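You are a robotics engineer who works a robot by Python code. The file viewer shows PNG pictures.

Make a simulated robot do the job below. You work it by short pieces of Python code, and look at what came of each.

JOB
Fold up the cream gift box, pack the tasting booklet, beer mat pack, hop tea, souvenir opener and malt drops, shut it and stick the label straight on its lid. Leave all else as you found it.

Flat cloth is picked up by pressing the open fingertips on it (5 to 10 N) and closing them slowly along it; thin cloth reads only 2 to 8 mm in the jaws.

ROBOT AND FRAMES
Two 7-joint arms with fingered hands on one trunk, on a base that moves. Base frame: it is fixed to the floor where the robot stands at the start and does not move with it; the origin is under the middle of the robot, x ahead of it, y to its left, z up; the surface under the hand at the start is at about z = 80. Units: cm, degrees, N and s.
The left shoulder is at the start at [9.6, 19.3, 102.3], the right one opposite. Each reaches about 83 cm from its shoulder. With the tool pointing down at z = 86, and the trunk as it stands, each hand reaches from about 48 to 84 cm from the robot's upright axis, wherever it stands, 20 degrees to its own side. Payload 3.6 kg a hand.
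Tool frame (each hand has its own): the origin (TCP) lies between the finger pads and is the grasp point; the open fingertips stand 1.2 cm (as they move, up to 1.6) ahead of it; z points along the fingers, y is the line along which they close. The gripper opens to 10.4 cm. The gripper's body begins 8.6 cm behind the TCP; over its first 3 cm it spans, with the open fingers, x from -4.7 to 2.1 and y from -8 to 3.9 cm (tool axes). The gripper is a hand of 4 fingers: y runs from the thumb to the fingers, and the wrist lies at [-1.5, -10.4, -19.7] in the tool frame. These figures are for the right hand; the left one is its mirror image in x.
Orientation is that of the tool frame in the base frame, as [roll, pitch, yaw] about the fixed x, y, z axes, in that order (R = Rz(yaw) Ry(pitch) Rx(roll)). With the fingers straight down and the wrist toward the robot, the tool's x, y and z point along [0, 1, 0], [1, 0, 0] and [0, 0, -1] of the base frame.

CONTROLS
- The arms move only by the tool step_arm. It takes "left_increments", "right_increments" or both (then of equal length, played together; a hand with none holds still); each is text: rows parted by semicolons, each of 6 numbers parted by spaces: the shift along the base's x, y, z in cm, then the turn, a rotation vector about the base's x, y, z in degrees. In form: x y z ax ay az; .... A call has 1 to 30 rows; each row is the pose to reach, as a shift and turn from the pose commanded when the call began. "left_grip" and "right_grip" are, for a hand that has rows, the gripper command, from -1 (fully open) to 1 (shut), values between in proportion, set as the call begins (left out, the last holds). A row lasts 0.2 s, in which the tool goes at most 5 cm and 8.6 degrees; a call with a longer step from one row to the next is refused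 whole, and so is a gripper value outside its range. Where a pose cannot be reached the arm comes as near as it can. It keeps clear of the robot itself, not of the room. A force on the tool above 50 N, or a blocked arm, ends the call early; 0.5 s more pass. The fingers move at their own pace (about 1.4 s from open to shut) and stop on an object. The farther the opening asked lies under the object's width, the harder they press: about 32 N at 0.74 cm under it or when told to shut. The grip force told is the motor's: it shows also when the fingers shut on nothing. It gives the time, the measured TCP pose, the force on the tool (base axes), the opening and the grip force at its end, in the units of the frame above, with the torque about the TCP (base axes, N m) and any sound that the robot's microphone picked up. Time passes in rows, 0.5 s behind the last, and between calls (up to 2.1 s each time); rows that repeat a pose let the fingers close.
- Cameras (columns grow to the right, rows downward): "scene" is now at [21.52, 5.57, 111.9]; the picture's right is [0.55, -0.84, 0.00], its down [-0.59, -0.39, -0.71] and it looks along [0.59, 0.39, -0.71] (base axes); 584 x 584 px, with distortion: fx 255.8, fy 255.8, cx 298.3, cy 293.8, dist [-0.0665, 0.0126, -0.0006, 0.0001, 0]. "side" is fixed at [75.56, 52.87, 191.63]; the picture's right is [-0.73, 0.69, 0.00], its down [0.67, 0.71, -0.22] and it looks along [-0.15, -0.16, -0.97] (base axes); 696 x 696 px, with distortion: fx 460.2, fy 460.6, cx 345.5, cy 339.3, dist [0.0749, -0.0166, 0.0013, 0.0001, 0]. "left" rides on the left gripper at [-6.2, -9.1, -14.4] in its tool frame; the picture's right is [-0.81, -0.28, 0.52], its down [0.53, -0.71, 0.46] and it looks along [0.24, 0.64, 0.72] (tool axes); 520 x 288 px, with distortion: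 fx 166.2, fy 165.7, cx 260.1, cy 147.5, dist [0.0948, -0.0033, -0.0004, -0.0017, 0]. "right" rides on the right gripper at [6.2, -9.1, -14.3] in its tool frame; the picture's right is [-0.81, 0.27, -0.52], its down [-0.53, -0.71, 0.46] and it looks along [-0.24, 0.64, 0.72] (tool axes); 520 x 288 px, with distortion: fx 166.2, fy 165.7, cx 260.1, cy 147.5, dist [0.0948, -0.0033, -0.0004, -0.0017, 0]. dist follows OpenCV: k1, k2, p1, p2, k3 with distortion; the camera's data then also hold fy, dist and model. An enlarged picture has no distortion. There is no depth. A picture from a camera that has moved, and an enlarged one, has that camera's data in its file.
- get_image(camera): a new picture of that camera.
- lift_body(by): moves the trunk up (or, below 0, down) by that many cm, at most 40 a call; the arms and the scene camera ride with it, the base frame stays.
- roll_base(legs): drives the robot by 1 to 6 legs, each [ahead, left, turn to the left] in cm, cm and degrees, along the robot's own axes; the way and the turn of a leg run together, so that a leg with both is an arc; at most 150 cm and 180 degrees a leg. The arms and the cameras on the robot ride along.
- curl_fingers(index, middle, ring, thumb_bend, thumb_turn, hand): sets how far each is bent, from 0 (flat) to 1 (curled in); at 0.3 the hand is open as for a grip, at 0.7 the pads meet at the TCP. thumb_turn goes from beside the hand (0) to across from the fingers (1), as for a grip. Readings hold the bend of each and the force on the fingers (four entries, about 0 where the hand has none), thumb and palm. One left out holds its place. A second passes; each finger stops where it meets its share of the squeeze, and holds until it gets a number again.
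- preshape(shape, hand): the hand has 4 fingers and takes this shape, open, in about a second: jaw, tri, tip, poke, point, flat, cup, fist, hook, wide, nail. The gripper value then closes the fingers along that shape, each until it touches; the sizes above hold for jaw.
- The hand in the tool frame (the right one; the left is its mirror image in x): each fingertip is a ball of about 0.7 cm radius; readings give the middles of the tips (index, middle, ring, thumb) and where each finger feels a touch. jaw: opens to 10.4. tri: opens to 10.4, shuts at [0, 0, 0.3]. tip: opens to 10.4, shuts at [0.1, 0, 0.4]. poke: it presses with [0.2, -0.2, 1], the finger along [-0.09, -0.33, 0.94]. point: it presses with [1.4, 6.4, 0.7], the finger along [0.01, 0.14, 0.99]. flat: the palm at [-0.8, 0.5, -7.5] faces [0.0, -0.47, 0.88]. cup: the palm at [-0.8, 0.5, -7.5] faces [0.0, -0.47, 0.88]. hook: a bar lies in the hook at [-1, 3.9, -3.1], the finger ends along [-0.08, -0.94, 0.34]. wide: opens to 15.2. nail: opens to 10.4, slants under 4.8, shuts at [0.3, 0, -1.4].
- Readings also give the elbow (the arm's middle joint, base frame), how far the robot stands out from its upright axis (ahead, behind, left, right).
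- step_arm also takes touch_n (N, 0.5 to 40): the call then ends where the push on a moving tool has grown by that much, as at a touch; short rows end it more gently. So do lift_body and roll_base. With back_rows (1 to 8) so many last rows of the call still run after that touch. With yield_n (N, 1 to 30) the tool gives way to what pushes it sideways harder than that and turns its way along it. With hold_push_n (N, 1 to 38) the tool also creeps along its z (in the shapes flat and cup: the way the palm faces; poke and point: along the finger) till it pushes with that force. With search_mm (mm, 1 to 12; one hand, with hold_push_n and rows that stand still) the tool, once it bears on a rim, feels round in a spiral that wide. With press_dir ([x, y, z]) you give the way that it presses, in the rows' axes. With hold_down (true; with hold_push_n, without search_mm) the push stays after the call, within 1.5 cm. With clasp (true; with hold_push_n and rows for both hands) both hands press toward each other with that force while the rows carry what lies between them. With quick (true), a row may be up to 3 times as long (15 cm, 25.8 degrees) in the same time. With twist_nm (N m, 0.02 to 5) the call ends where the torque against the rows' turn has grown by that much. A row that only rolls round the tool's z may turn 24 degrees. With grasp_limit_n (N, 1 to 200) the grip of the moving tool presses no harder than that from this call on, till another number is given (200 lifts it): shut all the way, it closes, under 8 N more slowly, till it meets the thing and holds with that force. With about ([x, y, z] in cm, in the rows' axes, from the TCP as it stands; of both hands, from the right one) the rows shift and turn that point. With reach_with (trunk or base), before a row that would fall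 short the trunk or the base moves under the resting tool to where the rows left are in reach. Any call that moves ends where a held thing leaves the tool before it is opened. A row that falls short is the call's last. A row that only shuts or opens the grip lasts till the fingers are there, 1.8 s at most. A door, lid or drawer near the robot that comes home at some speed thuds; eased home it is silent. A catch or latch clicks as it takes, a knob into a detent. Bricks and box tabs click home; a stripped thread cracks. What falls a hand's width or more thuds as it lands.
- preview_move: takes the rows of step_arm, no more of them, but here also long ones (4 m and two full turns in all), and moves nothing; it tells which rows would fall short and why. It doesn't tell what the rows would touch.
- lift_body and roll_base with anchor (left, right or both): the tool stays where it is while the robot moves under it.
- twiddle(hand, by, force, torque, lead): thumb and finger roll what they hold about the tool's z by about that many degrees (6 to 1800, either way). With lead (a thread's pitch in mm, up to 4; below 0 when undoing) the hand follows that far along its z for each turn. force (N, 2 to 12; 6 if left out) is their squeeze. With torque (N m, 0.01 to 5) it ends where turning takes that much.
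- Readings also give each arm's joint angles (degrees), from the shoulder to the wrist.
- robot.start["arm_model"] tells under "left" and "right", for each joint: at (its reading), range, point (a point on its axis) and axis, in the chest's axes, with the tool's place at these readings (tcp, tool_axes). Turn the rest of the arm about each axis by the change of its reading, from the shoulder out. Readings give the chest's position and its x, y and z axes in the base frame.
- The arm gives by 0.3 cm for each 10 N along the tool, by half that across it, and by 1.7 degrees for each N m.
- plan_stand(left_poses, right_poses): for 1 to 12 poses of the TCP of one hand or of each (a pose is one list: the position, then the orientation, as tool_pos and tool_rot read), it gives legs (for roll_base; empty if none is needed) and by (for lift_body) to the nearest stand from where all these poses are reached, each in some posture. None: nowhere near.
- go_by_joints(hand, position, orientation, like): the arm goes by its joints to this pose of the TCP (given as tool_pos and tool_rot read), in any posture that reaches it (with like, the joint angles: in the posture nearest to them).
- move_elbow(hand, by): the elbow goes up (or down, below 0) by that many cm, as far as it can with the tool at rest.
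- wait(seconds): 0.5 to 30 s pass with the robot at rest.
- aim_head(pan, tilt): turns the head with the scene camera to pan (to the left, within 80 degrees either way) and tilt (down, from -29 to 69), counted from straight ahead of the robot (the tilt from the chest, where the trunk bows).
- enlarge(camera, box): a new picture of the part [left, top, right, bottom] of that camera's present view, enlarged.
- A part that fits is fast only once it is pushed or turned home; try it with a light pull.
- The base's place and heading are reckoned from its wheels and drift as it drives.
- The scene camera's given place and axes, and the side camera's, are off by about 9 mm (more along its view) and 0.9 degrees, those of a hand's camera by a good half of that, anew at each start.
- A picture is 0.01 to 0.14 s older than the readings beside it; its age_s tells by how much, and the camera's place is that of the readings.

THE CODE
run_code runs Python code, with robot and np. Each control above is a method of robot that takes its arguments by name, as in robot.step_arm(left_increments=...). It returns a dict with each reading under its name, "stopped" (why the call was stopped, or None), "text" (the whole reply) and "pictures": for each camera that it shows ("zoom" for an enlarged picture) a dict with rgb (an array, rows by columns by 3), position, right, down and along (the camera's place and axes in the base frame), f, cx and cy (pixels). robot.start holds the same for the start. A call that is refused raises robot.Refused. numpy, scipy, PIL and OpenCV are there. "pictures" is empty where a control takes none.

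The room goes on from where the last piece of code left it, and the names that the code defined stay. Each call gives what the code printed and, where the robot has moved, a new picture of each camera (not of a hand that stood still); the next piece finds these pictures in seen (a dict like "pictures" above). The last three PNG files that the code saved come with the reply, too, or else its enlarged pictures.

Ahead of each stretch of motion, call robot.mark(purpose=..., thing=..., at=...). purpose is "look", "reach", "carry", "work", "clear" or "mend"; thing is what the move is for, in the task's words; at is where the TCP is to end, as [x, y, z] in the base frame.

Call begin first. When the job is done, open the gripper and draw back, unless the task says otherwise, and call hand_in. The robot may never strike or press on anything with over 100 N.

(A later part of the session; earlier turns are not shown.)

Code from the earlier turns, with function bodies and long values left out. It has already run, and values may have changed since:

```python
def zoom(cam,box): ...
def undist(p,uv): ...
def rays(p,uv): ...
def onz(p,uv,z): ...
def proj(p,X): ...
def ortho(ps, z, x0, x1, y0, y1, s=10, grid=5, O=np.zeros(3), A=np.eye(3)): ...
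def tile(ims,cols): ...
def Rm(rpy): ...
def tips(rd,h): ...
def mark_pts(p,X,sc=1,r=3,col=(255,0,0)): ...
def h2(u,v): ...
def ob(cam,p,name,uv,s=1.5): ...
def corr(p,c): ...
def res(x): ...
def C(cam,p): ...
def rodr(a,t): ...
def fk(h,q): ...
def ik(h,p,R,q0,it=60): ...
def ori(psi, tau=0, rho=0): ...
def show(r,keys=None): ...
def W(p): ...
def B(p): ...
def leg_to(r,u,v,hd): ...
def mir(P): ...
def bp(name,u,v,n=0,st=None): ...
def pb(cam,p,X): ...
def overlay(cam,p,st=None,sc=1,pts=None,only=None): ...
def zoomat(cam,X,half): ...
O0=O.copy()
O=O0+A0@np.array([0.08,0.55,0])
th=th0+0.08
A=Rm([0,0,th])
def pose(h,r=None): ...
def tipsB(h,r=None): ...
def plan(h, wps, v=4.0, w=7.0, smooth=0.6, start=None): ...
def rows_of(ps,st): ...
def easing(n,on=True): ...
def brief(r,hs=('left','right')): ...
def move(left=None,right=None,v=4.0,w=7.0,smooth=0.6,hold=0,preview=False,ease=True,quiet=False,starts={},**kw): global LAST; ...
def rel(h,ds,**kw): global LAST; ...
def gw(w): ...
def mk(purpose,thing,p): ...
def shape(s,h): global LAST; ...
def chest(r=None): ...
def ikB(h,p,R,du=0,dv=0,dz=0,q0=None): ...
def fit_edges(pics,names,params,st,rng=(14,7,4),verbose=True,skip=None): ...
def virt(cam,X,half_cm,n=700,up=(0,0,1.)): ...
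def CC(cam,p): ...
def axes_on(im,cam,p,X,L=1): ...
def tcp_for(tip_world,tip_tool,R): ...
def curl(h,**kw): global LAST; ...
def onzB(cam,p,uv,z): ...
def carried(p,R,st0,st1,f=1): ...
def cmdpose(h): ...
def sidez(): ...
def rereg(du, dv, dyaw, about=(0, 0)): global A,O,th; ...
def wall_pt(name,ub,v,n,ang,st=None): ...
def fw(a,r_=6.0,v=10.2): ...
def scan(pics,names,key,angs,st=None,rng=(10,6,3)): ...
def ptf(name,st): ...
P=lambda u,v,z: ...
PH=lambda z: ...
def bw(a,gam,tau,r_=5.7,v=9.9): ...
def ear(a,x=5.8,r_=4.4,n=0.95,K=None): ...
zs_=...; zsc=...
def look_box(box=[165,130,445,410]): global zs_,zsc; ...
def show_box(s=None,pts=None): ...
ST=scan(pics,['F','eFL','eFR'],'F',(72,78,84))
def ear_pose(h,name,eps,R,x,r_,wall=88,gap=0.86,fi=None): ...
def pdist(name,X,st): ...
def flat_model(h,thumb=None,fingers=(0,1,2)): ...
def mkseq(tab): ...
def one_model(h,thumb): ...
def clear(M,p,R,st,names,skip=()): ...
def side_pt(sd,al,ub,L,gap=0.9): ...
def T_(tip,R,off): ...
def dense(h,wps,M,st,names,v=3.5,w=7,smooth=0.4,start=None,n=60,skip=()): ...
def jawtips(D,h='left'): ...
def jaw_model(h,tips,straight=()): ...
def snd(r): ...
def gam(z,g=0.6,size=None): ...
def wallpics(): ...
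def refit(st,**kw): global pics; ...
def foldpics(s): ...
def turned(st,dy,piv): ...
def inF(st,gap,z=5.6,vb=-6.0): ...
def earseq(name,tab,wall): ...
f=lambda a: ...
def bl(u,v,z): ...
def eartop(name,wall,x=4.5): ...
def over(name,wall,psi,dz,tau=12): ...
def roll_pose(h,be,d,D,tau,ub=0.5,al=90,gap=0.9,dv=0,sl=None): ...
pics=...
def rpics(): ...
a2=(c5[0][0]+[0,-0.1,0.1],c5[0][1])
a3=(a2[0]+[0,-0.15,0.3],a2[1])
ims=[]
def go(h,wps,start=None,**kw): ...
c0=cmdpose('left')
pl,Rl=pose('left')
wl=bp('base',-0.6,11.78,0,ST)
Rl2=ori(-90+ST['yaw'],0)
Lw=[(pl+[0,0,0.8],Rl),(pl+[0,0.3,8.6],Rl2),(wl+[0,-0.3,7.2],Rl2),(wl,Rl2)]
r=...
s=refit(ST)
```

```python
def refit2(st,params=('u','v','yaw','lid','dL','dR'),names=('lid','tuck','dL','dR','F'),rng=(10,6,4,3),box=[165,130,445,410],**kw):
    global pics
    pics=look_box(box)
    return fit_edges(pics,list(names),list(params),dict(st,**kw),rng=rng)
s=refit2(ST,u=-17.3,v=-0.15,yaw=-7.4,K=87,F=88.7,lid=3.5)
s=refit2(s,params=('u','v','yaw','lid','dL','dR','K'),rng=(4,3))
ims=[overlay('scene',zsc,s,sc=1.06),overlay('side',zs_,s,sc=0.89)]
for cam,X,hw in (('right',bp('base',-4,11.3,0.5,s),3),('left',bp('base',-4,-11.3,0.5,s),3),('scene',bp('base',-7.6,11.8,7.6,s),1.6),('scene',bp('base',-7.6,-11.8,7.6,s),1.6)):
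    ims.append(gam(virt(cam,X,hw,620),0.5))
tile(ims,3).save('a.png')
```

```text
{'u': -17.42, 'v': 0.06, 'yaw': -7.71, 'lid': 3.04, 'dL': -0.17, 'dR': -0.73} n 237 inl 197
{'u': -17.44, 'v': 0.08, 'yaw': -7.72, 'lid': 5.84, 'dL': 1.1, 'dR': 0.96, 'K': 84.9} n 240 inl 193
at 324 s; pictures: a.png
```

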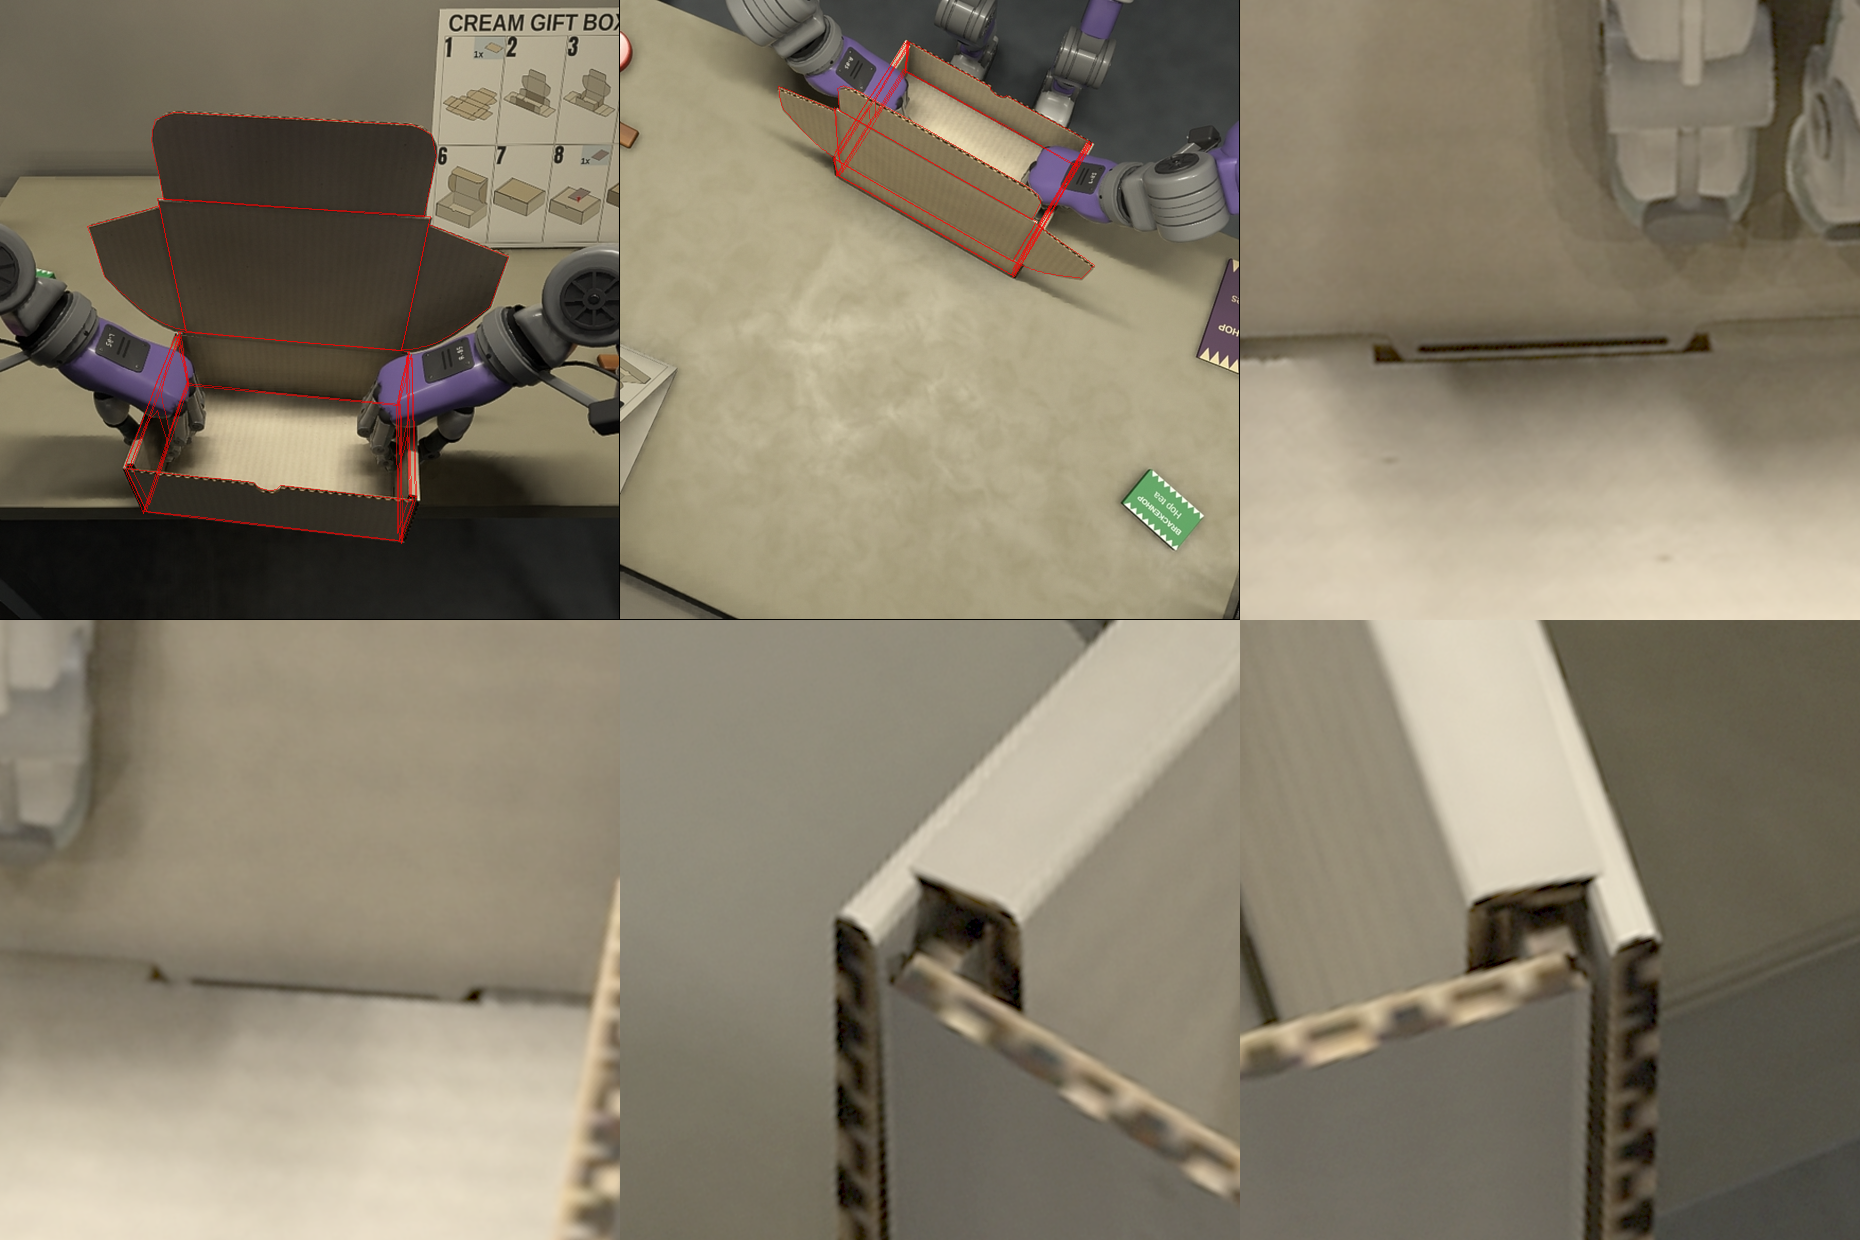

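```python
ST.update(u=-17.42,v=0.06,yaw=-7.71,K=87,lid=3.2,F=88.7,dL=0,dR=0)
SE=dict(ST,u=-13.2,v=-0.3,yaw=0.0)
def rig(p,a,b):
    Ra,ta=ptf('base',a);Rb,tb=ptf('base',b);return Rb@(Ra.T@(p-ta))+tb
pl,Rl=pose('left');pr,Rr=pose('right')
tl=(rig(pl,ST,SE)+[0,0,0.1],ori(-90,0));tr_=(rig(pr,ST,SE)+[0,0,0.1],ori(90,0));print(tl[0],tr_[0])
mk('carry','gift box',tl[0])
r=move(left=[tl],right=[tr_],v=1.2,w=2);snd(r)
s=refit2(SE);show_box(s)
```

```text
[-15.39461356  11.0130268   83.        ] [-13.88066101 -12.26349459  83.05      ]
left p [-15.35  10.95  83.01] y [ 0. -1.  0.] z [ 0. -0. -1.] F [ 0.4 -1.7  0.1] w 0.36 g 8.0 ff [3.3, 3.9, 1.7, 0.0, 7.7, 0.0] q [105, 48, -91, 93, -70, 54, 124]
right p [-13.88 -12.47  83.2 ] y [0. 1. 0.] z [-0.  0. -1.] F [-0.3  0.5  0.1] w 1.06 g 8.1 ff [2.3, 3.0, 0.6, 0.0, 4.5, 0.0] q [73, 35, -40, 89, 83, -84, -55]
  | left_touch: [[-0.56, 0.09, 0.43], [1.09, 0.14, 0.57], [2.81, 0.14, -0.02], [0.03, -0.94, 0.33]] | right_touch: [[0.63, 0.75, 0.42], [-1.08, 0.7, 0.31], [-2.74, 0.72, 0.0], [-0.02, -0.18, 0.19]] | left joints allow a turn about the tool's z of: [320.0, -20.0] | right joints allow a turn about the tool's z of: [170.0, -130.0]
[]
{'u': -13.19, 'v': -0.43, 'yaw': -0.79, 'lid': 2.46, 'dL': -0.17, 'dR': -1.13} n 239 inl 180
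at 326 s; pictures: scene, right, left, side, a.png
```

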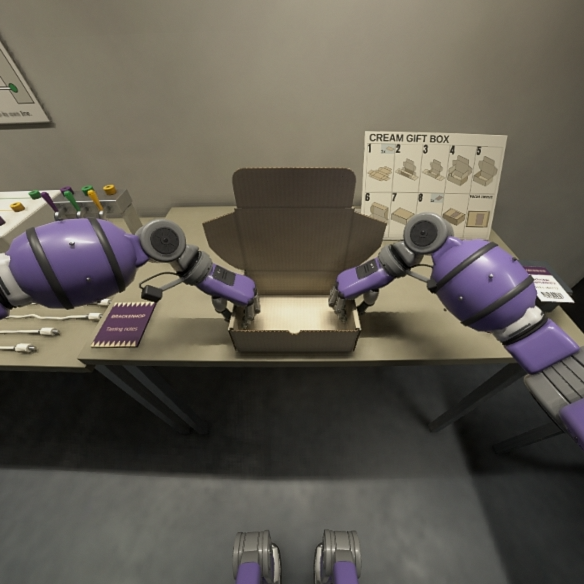

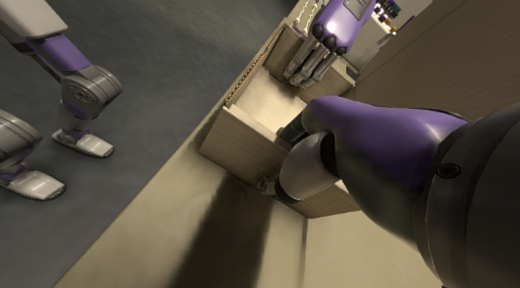

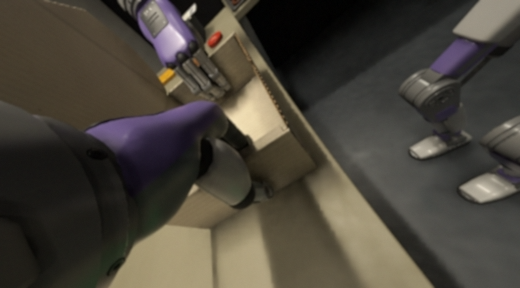

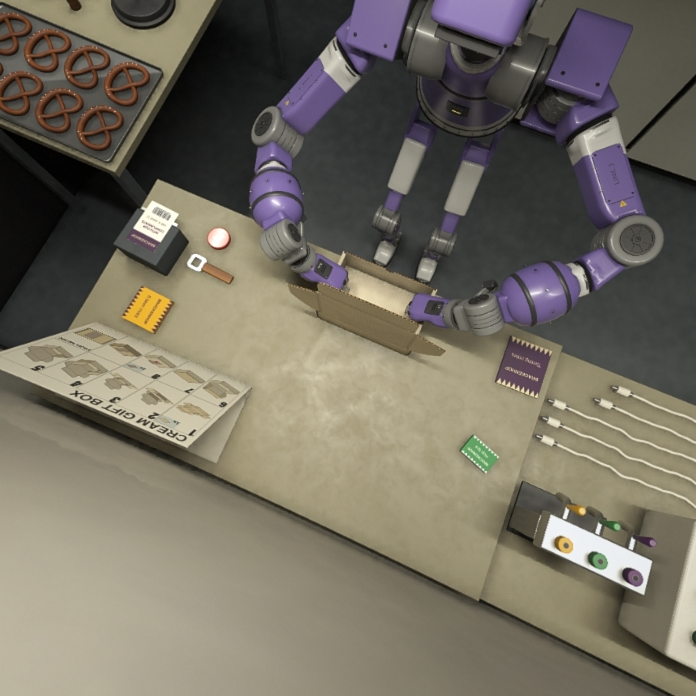

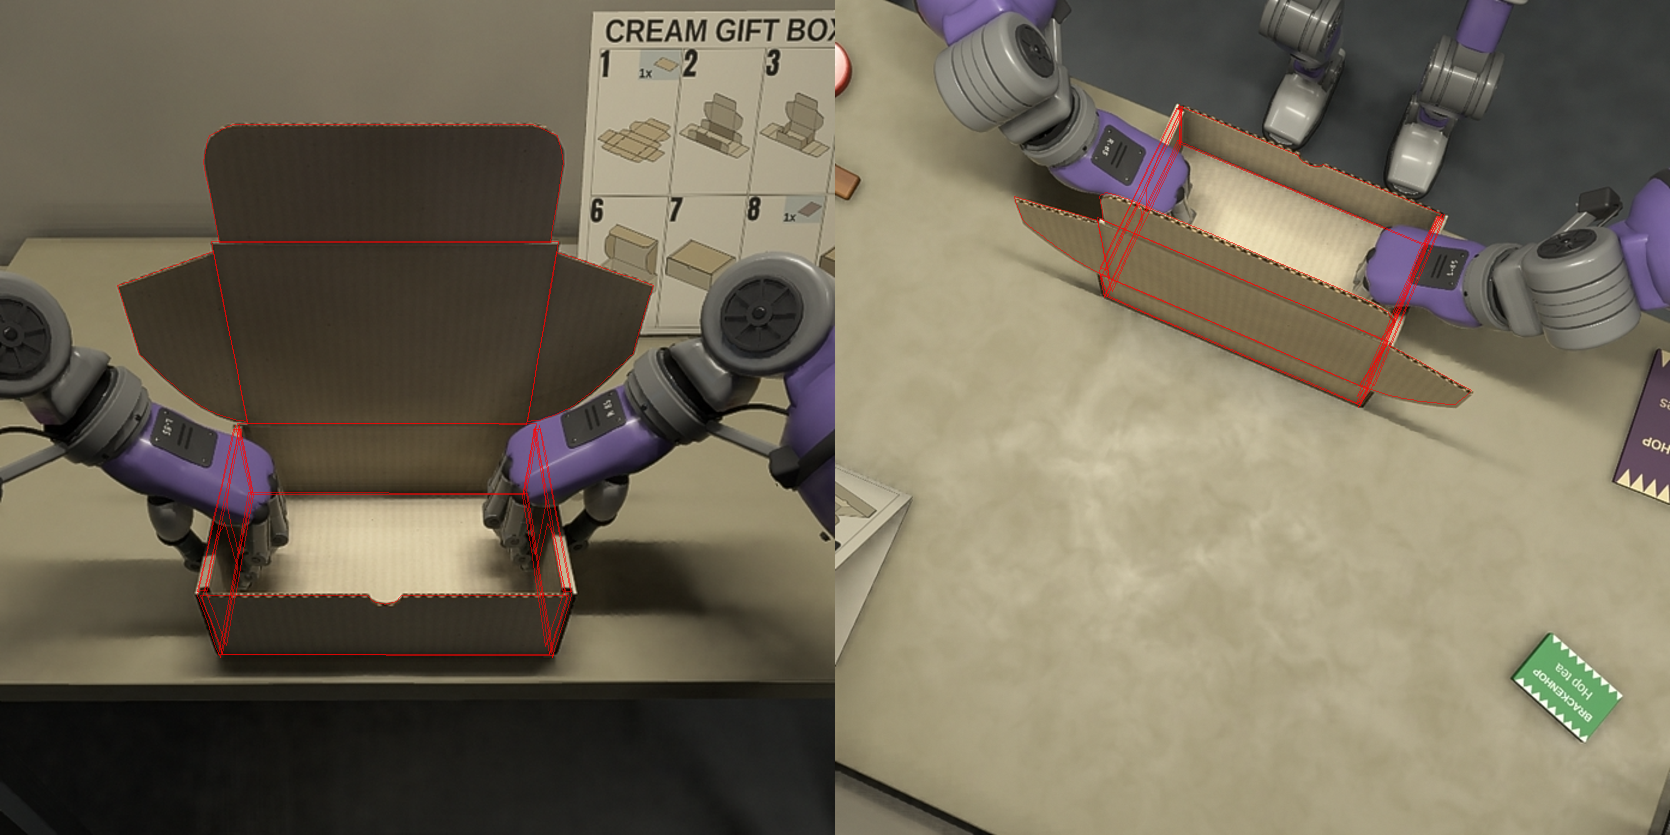

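```python
ST.update({k:s[k] for k in ('u','v','yaw','lid')})
mk('clear','gift box',[-15,11,90])
r=robot.step_arm(left_increments='0 0 0 0 0 0;0 0 0.3 0 0 0',right_increments='0 0 0 0 0 0;0 0 0.3 0 0 0',left_grip=gw(5.5),right_grip=gw(5.5),grasp_limit_n=200);LAST=r;brief(r);snd(r)
ims=[]
for cam,X,hw in (('right',bp('base',-4,11.3,0.5,ST),3),('left',bp('base',-4,-11.3,0.5,ST),3),('scene',bp('base',-7.6,11.8,7.6,ST),1.6),('scene',bp('base',-7.6,-11.8,7.6,ST),1.6)):
    ims.append(gam(virt(cam,X,hw,620),0.5))
tile(ims,2).save('a.png')
```

```text
left p [-15.22  11.12  83.42] y [ 0. -1. -0.] z [ 0.  0. -1.] F [ 0.1  0.2 -0.6] w 5.4 g 0.2 ff [0.1, 0.0, 0.0, 0.1, 0.0, 0.0] q [105, 48, -91, 94, -70, 54, 124]
right p [-13.78 -12.42  83.37] y [-0.01  1.    0.  ] z [-0.  0. -1.] F [ 0.3 -0.9 -0.9] w 5.35 g 0.1 ff [0.0, 0.1, 0.1, 0.0, 0.1, 0.1] q [74, 35, -40, 89, 84, -84, -56]
  | left joints allow a turn about the tool's z of: [320.0, -20.0] | right joints allow a turn about the tool's z of: [120.0, -130.0] | heard: click, click
['heard: click, click']
at 328 s; pictures: scene, right, left, side, a.png
```

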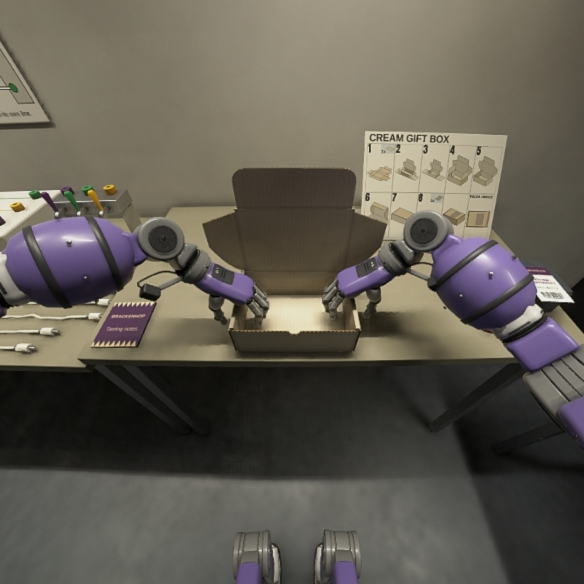

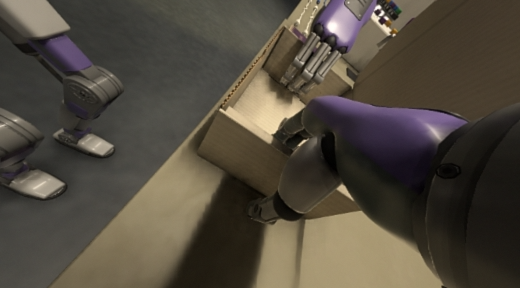

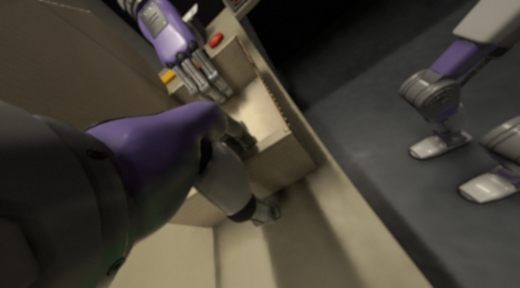

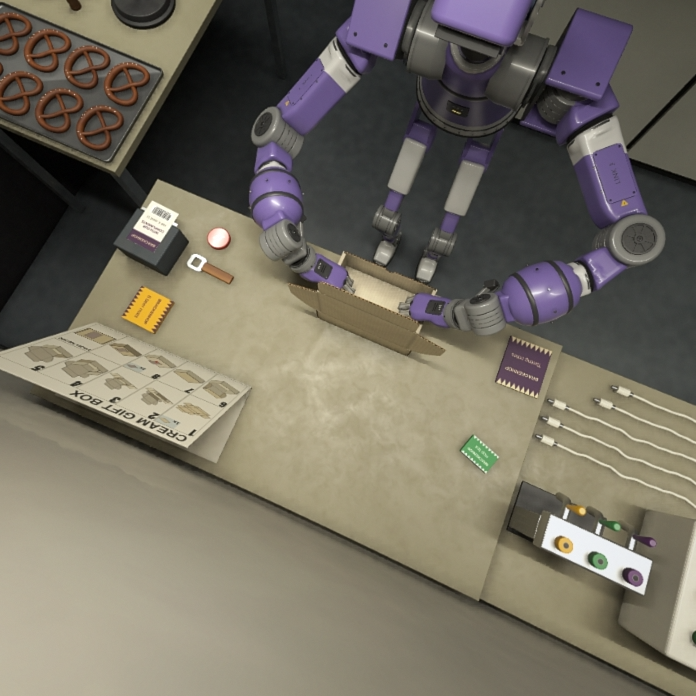

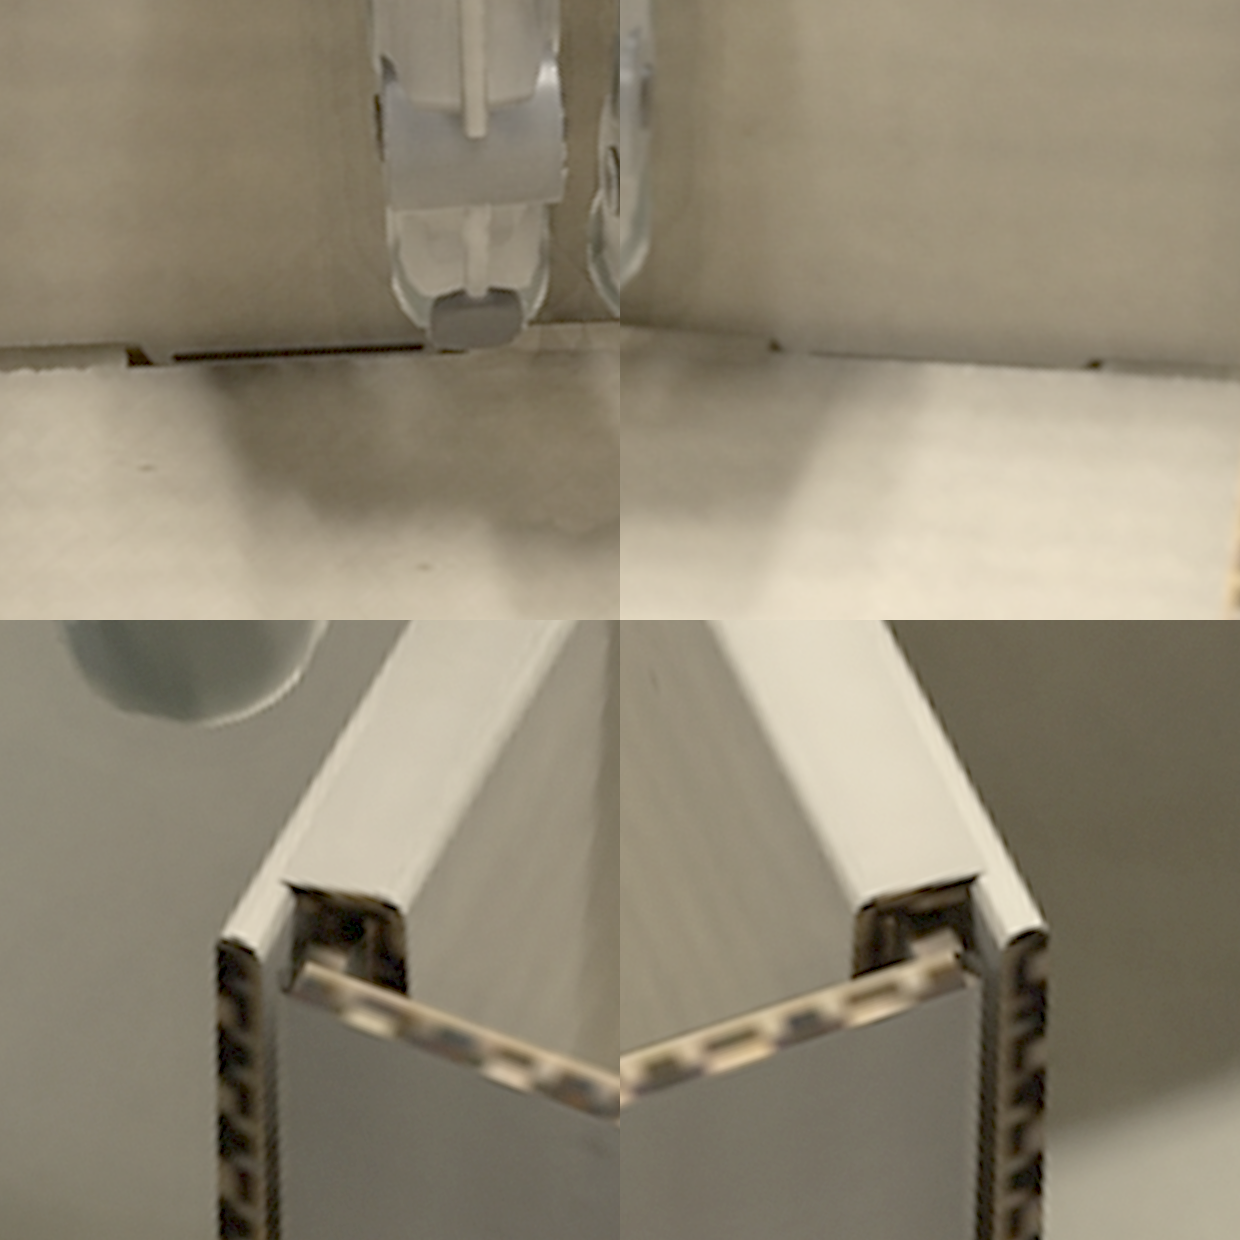

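```python
pl,Rl=pose('left');pr,Rr=pose('right');Rl2=ori(-90+ST['yaw'],0)
fy=LAST['left_fingertips'][1][1]
tp=np.array([-14.6,11.15+fy,89.95])
Lw=[(pl+[0,0.3,5.8],Rl2),(tp+[0,-1.2,0.9],Rl2),(tp,Rl2)]
Rw=[(pr+[0,0,6],Rr),(pr+[-1,-3,9.5],Rr)]
mk('reach','left inner wall of the gift box',tp)
r=move(left=Lw,right=Rw,v=2.0,smooth=0.25)
T=tipsB('left');print(np.round(T,2).tolist())
X=T[0]-[0,0,0.7]
vs=virt('scene',X,2.5,700);vl=virt('left',X,3,700);vr=virt('right',X,3,700)
pts=np.array([T[0]-[0,0,k] for k in (0,0.72,1.2)])
tile([overlay('scene',dict(vs,rgb=np.array(gam(vs,0.55))),ST,pts=pts,only=['sL']),gam(vl,0.6),gam(vr,0.6)],3).save('a.png')
```

```text
left p [-14.97  14.55  89.72] y [-0.01 -1.   -0.  ] z [-0.01  0.   -1.  ] F [-0.3 -0.2 -0.5] w 5.4 g 0.1 ff [0.0, 0.0, 0.0, 0.1, 0.0, 0.0] q [110, 53, -87, 94, -65, 63, 123]
right p [-14.99 -15.36  92.95] y [-0.01  1.    0.  ] z [-0.  0. -1.] F [-0.2 -0.5 -0.1] w 5.35 g 0.2 ff [0.0, 0.0, 0.0, 0.0, 0.1, 0.0] q [80, 40, -35, 95, 91, -93, -49]
  | left joints allow a turn about the tool's z of: [310.0, -30.0] | right joints allow a turn about the tool's z of: [200.0, -130.0]
[[-15.7, 11.07, 89.34], [-13.96, 11.11, 89.25], [-12.26, 11.0, 89.56], [-15.02, 18.16, 89.4]]
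at 329 s; pictures: scene, right, left, side
```

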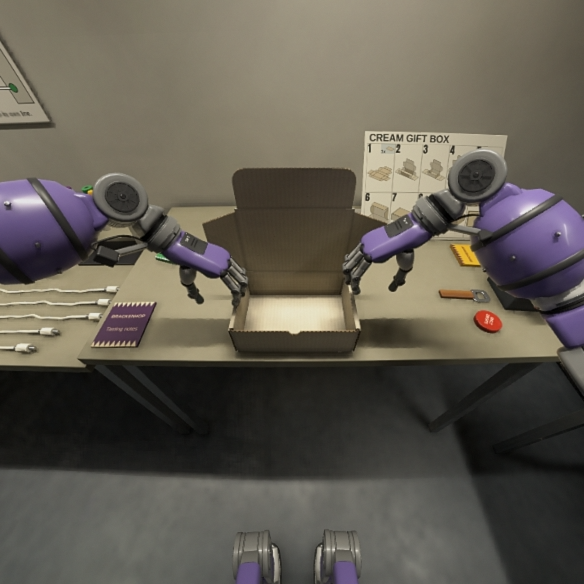

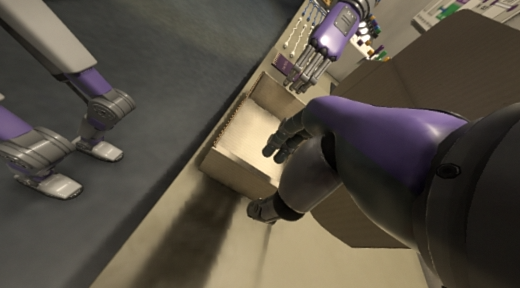

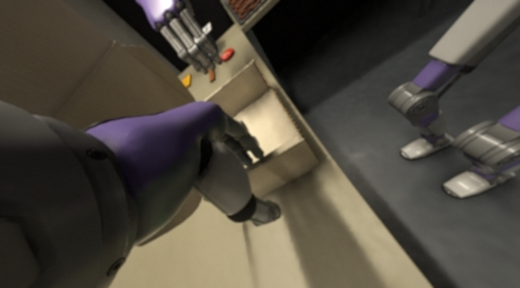

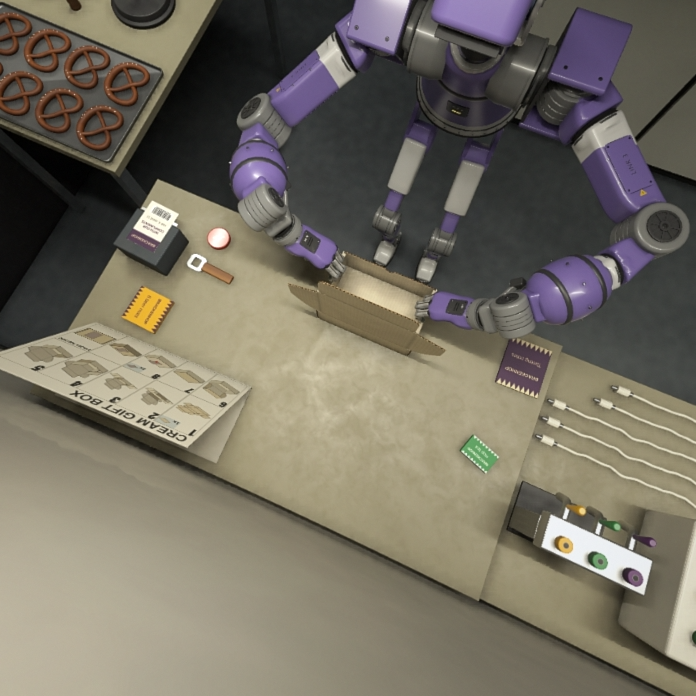

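```python
tile([overlay('scene',dict(vs,rgb=np.array(gam(vs,0.55))),ST,pts=pts,only=['sL']),gam(vl,0.6),gam(vr,0.6)],3).resize((1890,630)).save('b.png')
```

```text
at 329 s; pictures: b.png
```

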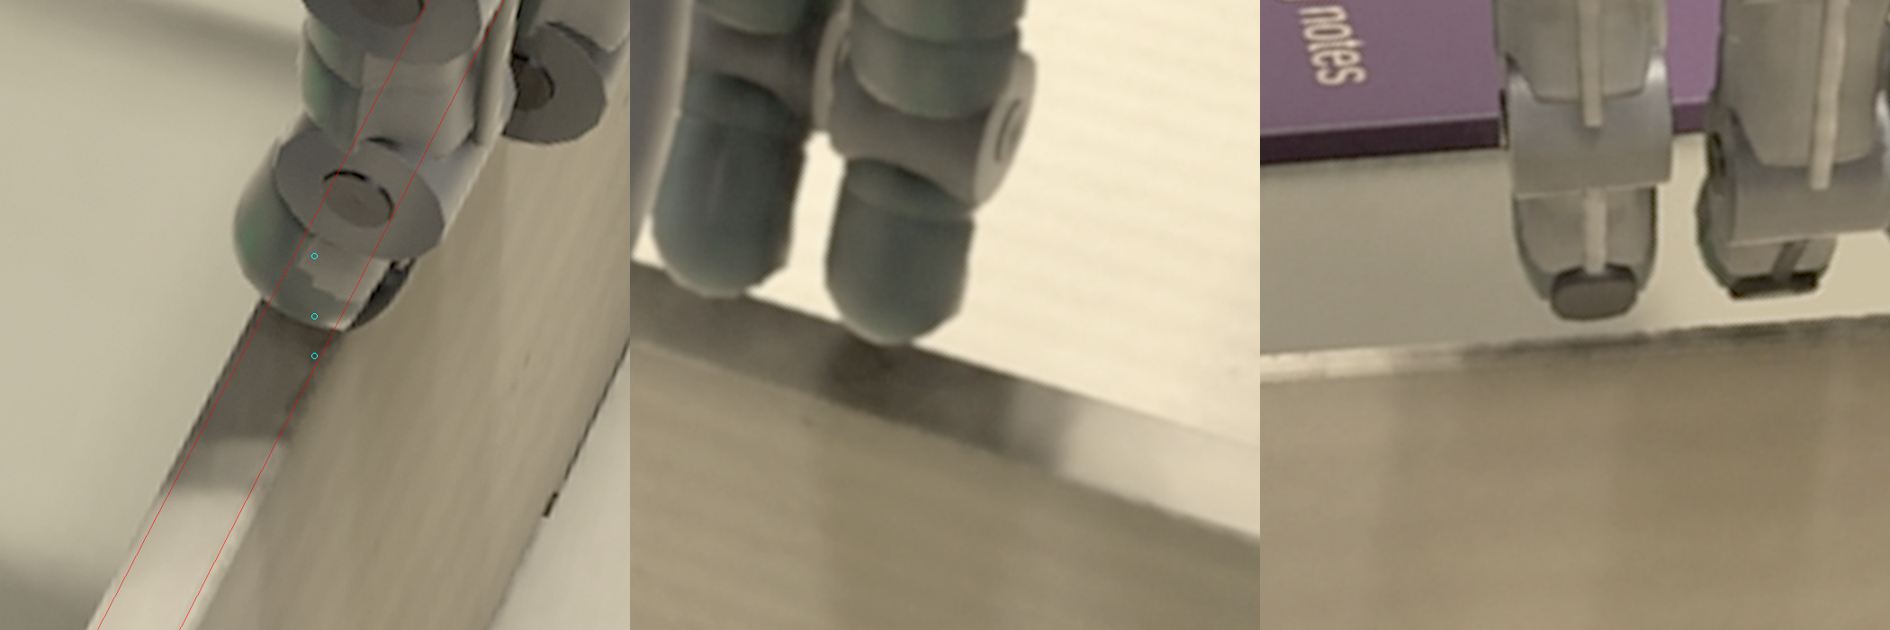

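```python
mk('work','left inner wall of the gift box',[-15,14.6,89.2])
r=rel('left',[(0,0.1,-0.3),(0,0.1,-0.7),(0,0.1,-1.1),(0,0.1,-1.4),(0,0.1,-1.4),(0,0.1,-1.4),(0,0.1,-1.4)],hold_push_n=32);snd(r)
print(np.round(tipsB('left'),2).tolist())
def tabs():
    return [gam(virt(cam,X,hw,470),0.5) for cam,X,hw in (('right',bp('base',-4,11.3,0.5,ST),2.5),('scene',bp('base',-7.6,11.8,7.6,ST),1.6))]
i1=tabs()
mk('clear','left inner wall of the gift box',[-15.5,15,92])
r=rel('left',[(0,0,0.7),(0,0,1.6),(-0.2,0.3,3.0),(-0.4,0.6,4.2)]);snd(r)
tile(i1+tabs(),4).save('a.png')
```

```text
left p [-14.75  14.12  88.98] y [-0.01 -1.    0.04] z [ 0.02 -0.04 -1.  ] F [-4.1  0.7 33.7] w 5.57 g 0.0 ff [0.1, 33.3, 0.1, 0.0, 0.0, 0.0] q [108, 53, -86, 94, -64, 61, 120]
  | left_mean force: [-3.84, -0.41, 32.62] | left_touch: [-, [0.68, 2.93, 0.98], -, -] | right_mean force: [0.09, -0.23, 0.08] | left joints allow a turn about the tool's z of: [310.0, -30.0] | heard: click, click
['heard: click, click']
[[-15.33, 10.47, 88.59], [-13.82, 10.98, 88.8], [-12.05, 10.56, 89.01], [-14.77, 17.72, 88.53]]
left p [-15.33  15.29  91.33] y [-0.01 -1.   -0.  ] z [ 0.  0. -1.] F [-0.2  0.1 -0.8] w 5.56 g 0.0 ff [0.0, 0.1, 0.0, 0.0, 0.0, 0.0] q [112, 54, -86, 96, -65, 65, 124]
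  | left joints allow a turn about the tool's z of: [310.0, -30.0]
[]
at 333 s; pictures: scene, left, side, a.png
```

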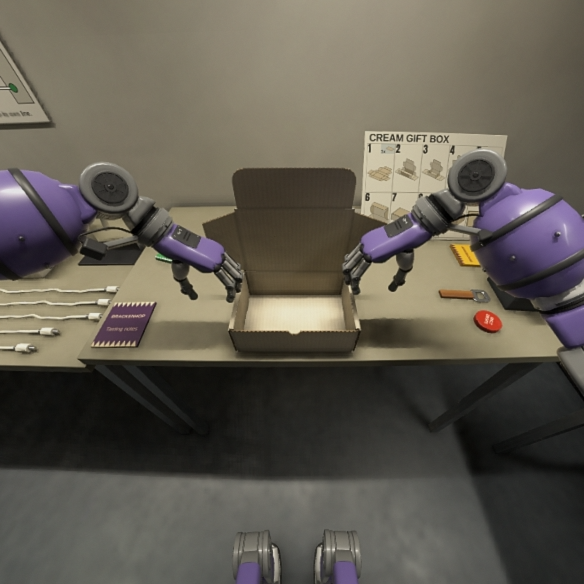

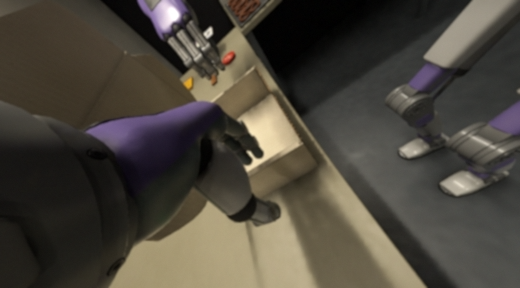

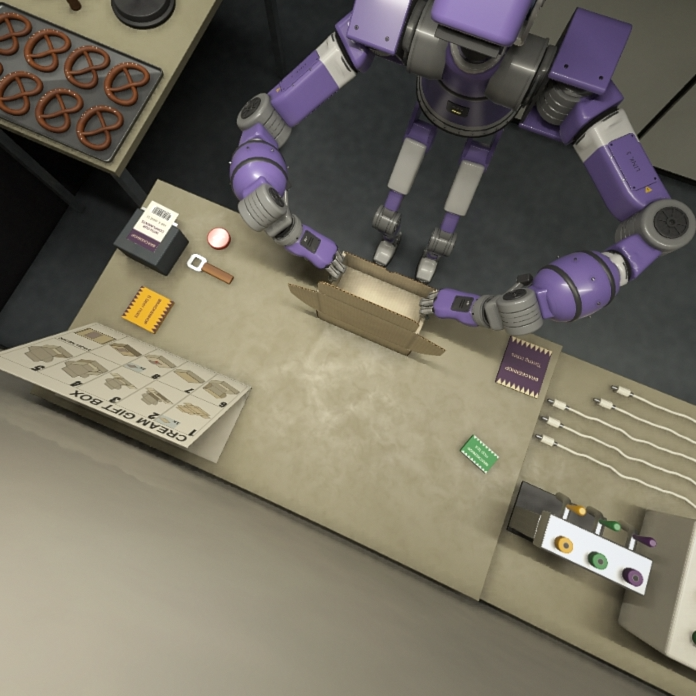

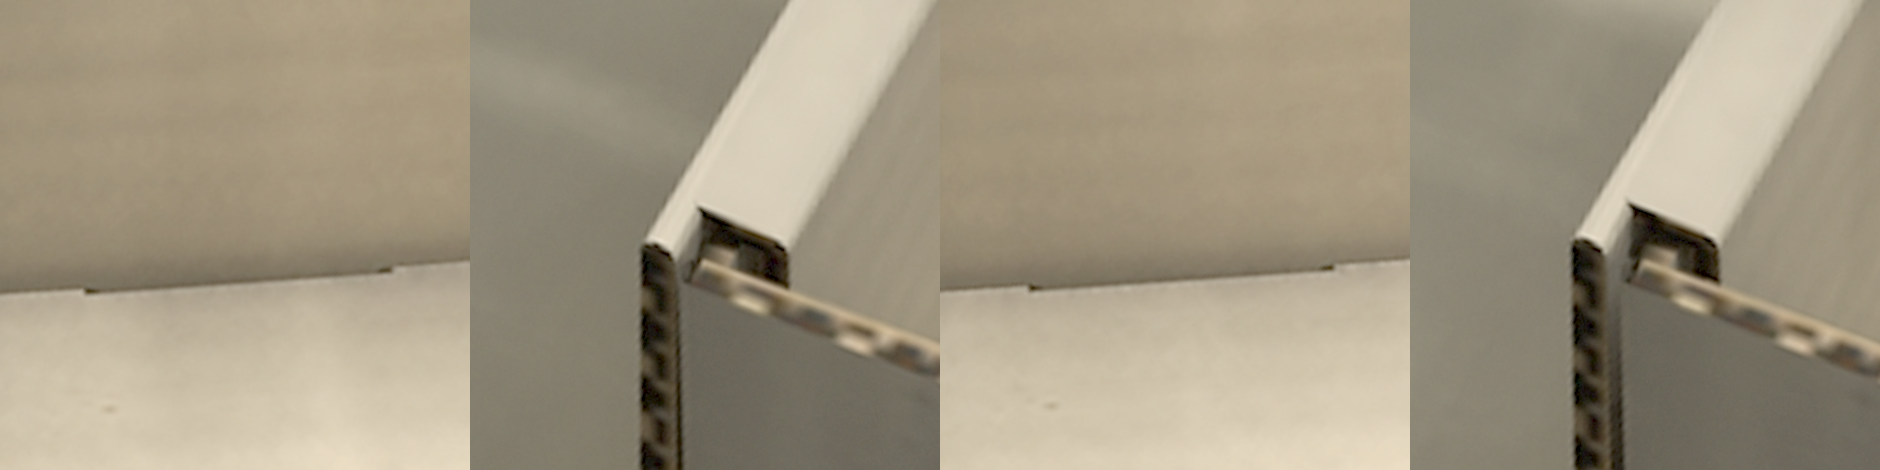

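```python
import inspect
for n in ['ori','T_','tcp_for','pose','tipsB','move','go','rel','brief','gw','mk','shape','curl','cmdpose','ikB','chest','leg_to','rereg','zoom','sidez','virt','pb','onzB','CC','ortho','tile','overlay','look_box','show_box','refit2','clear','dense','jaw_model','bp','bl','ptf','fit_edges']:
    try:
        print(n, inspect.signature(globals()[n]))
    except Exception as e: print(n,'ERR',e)
print(ST)
print(pose('left'),pose('right'))
r=robot.get_image(camera='scene'); r2=robot.get_image(camera='side')
from PIL import Image
Image.fromarray(r['pictures']['scene']['rgb']).save('a1.png'); Image.fromarray(r2['pictures']['side']['rgb']).save('a2.png')
```

```text
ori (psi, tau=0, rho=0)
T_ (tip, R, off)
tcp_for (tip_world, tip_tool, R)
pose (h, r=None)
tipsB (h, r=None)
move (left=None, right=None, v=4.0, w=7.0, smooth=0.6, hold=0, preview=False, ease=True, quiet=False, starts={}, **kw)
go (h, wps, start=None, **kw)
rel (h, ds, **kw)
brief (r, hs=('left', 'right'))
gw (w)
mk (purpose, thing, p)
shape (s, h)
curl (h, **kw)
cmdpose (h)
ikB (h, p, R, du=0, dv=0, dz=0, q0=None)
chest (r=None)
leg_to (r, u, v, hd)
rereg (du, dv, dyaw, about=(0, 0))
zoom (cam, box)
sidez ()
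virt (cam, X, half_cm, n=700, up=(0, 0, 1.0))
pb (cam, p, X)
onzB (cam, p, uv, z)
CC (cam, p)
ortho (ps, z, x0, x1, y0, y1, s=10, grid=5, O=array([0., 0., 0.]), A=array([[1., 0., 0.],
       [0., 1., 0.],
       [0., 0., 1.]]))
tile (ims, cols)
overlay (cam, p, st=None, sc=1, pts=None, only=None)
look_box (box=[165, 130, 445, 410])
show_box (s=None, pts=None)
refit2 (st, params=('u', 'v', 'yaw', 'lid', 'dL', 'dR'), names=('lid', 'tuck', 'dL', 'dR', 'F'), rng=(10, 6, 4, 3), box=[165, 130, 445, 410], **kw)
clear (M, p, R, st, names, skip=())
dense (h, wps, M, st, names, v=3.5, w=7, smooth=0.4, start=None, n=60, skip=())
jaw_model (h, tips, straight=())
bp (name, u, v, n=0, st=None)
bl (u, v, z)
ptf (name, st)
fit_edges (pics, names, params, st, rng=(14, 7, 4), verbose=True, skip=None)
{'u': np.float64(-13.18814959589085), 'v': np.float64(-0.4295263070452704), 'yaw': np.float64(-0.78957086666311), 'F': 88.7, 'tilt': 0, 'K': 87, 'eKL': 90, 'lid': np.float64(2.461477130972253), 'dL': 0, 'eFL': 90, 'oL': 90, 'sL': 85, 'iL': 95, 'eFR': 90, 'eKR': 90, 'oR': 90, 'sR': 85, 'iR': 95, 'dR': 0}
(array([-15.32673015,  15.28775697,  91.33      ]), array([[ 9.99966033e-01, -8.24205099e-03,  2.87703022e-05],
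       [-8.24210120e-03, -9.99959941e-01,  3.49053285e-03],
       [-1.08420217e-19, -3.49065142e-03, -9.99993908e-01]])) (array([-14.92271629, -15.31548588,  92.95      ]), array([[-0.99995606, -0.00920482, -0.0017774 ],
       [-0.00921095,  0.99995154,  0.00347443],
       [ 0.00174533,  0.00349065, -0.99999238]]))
at 333 s; pictures: a1.png, a2.png
```

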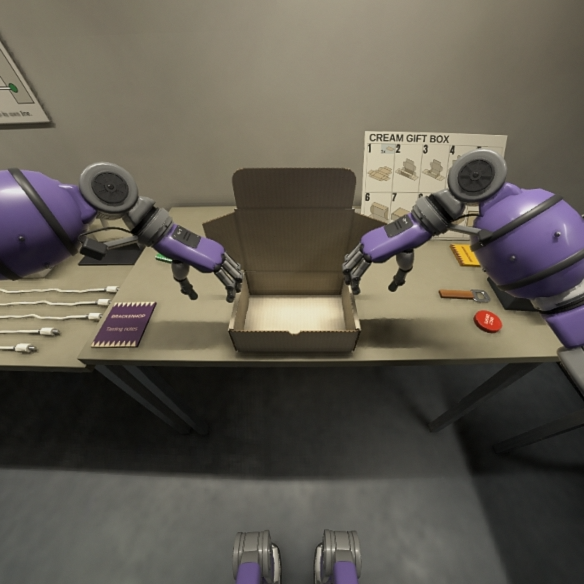

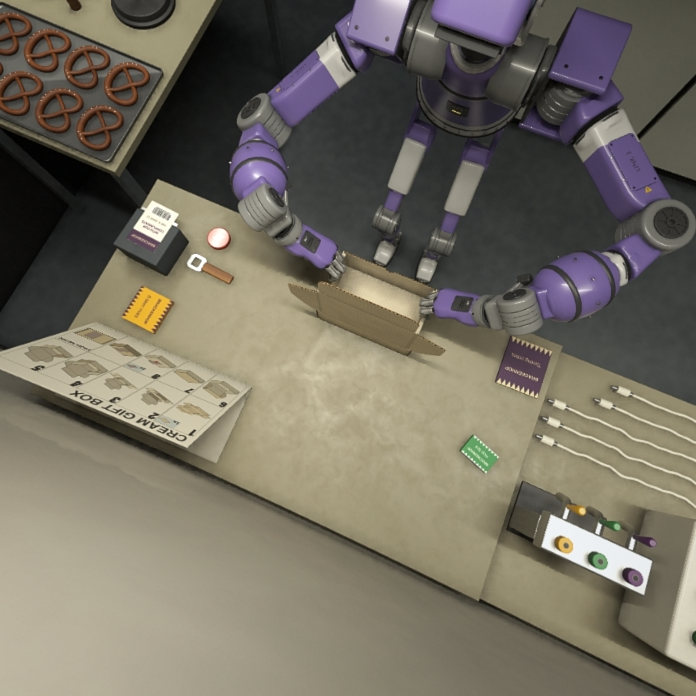

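```python
zl=zoom('side',[440,320,580,490]); zr=zoom('side',[100,185,260,345])
Image.fromarray(zl['rgb']).save('a1.png'); Image.fromarray(zr['rgb']).save('a2.png')
i1=ortho([CC('side',zl)],80.6,-18,20,24,50,s=20,O=O,A=A); i2=ortho([CC('side',zr)],81,-22,18,-68,-32,s=20,O=O,A=A)
im=Image.new('RGB',(i1.width+i2.width,800)); im.paste(i1,(0,0)); im.paste(i2,(i1.width,0)); im.save('a3.png')
print(O,O0,th)
```

```text
[58.10767761 40.62196633  0.        ] [58.41183874 39.91292135  0.        ] 23.472242959942673
at 333 s; pictures: a1.png, a2.png, a3.png
```

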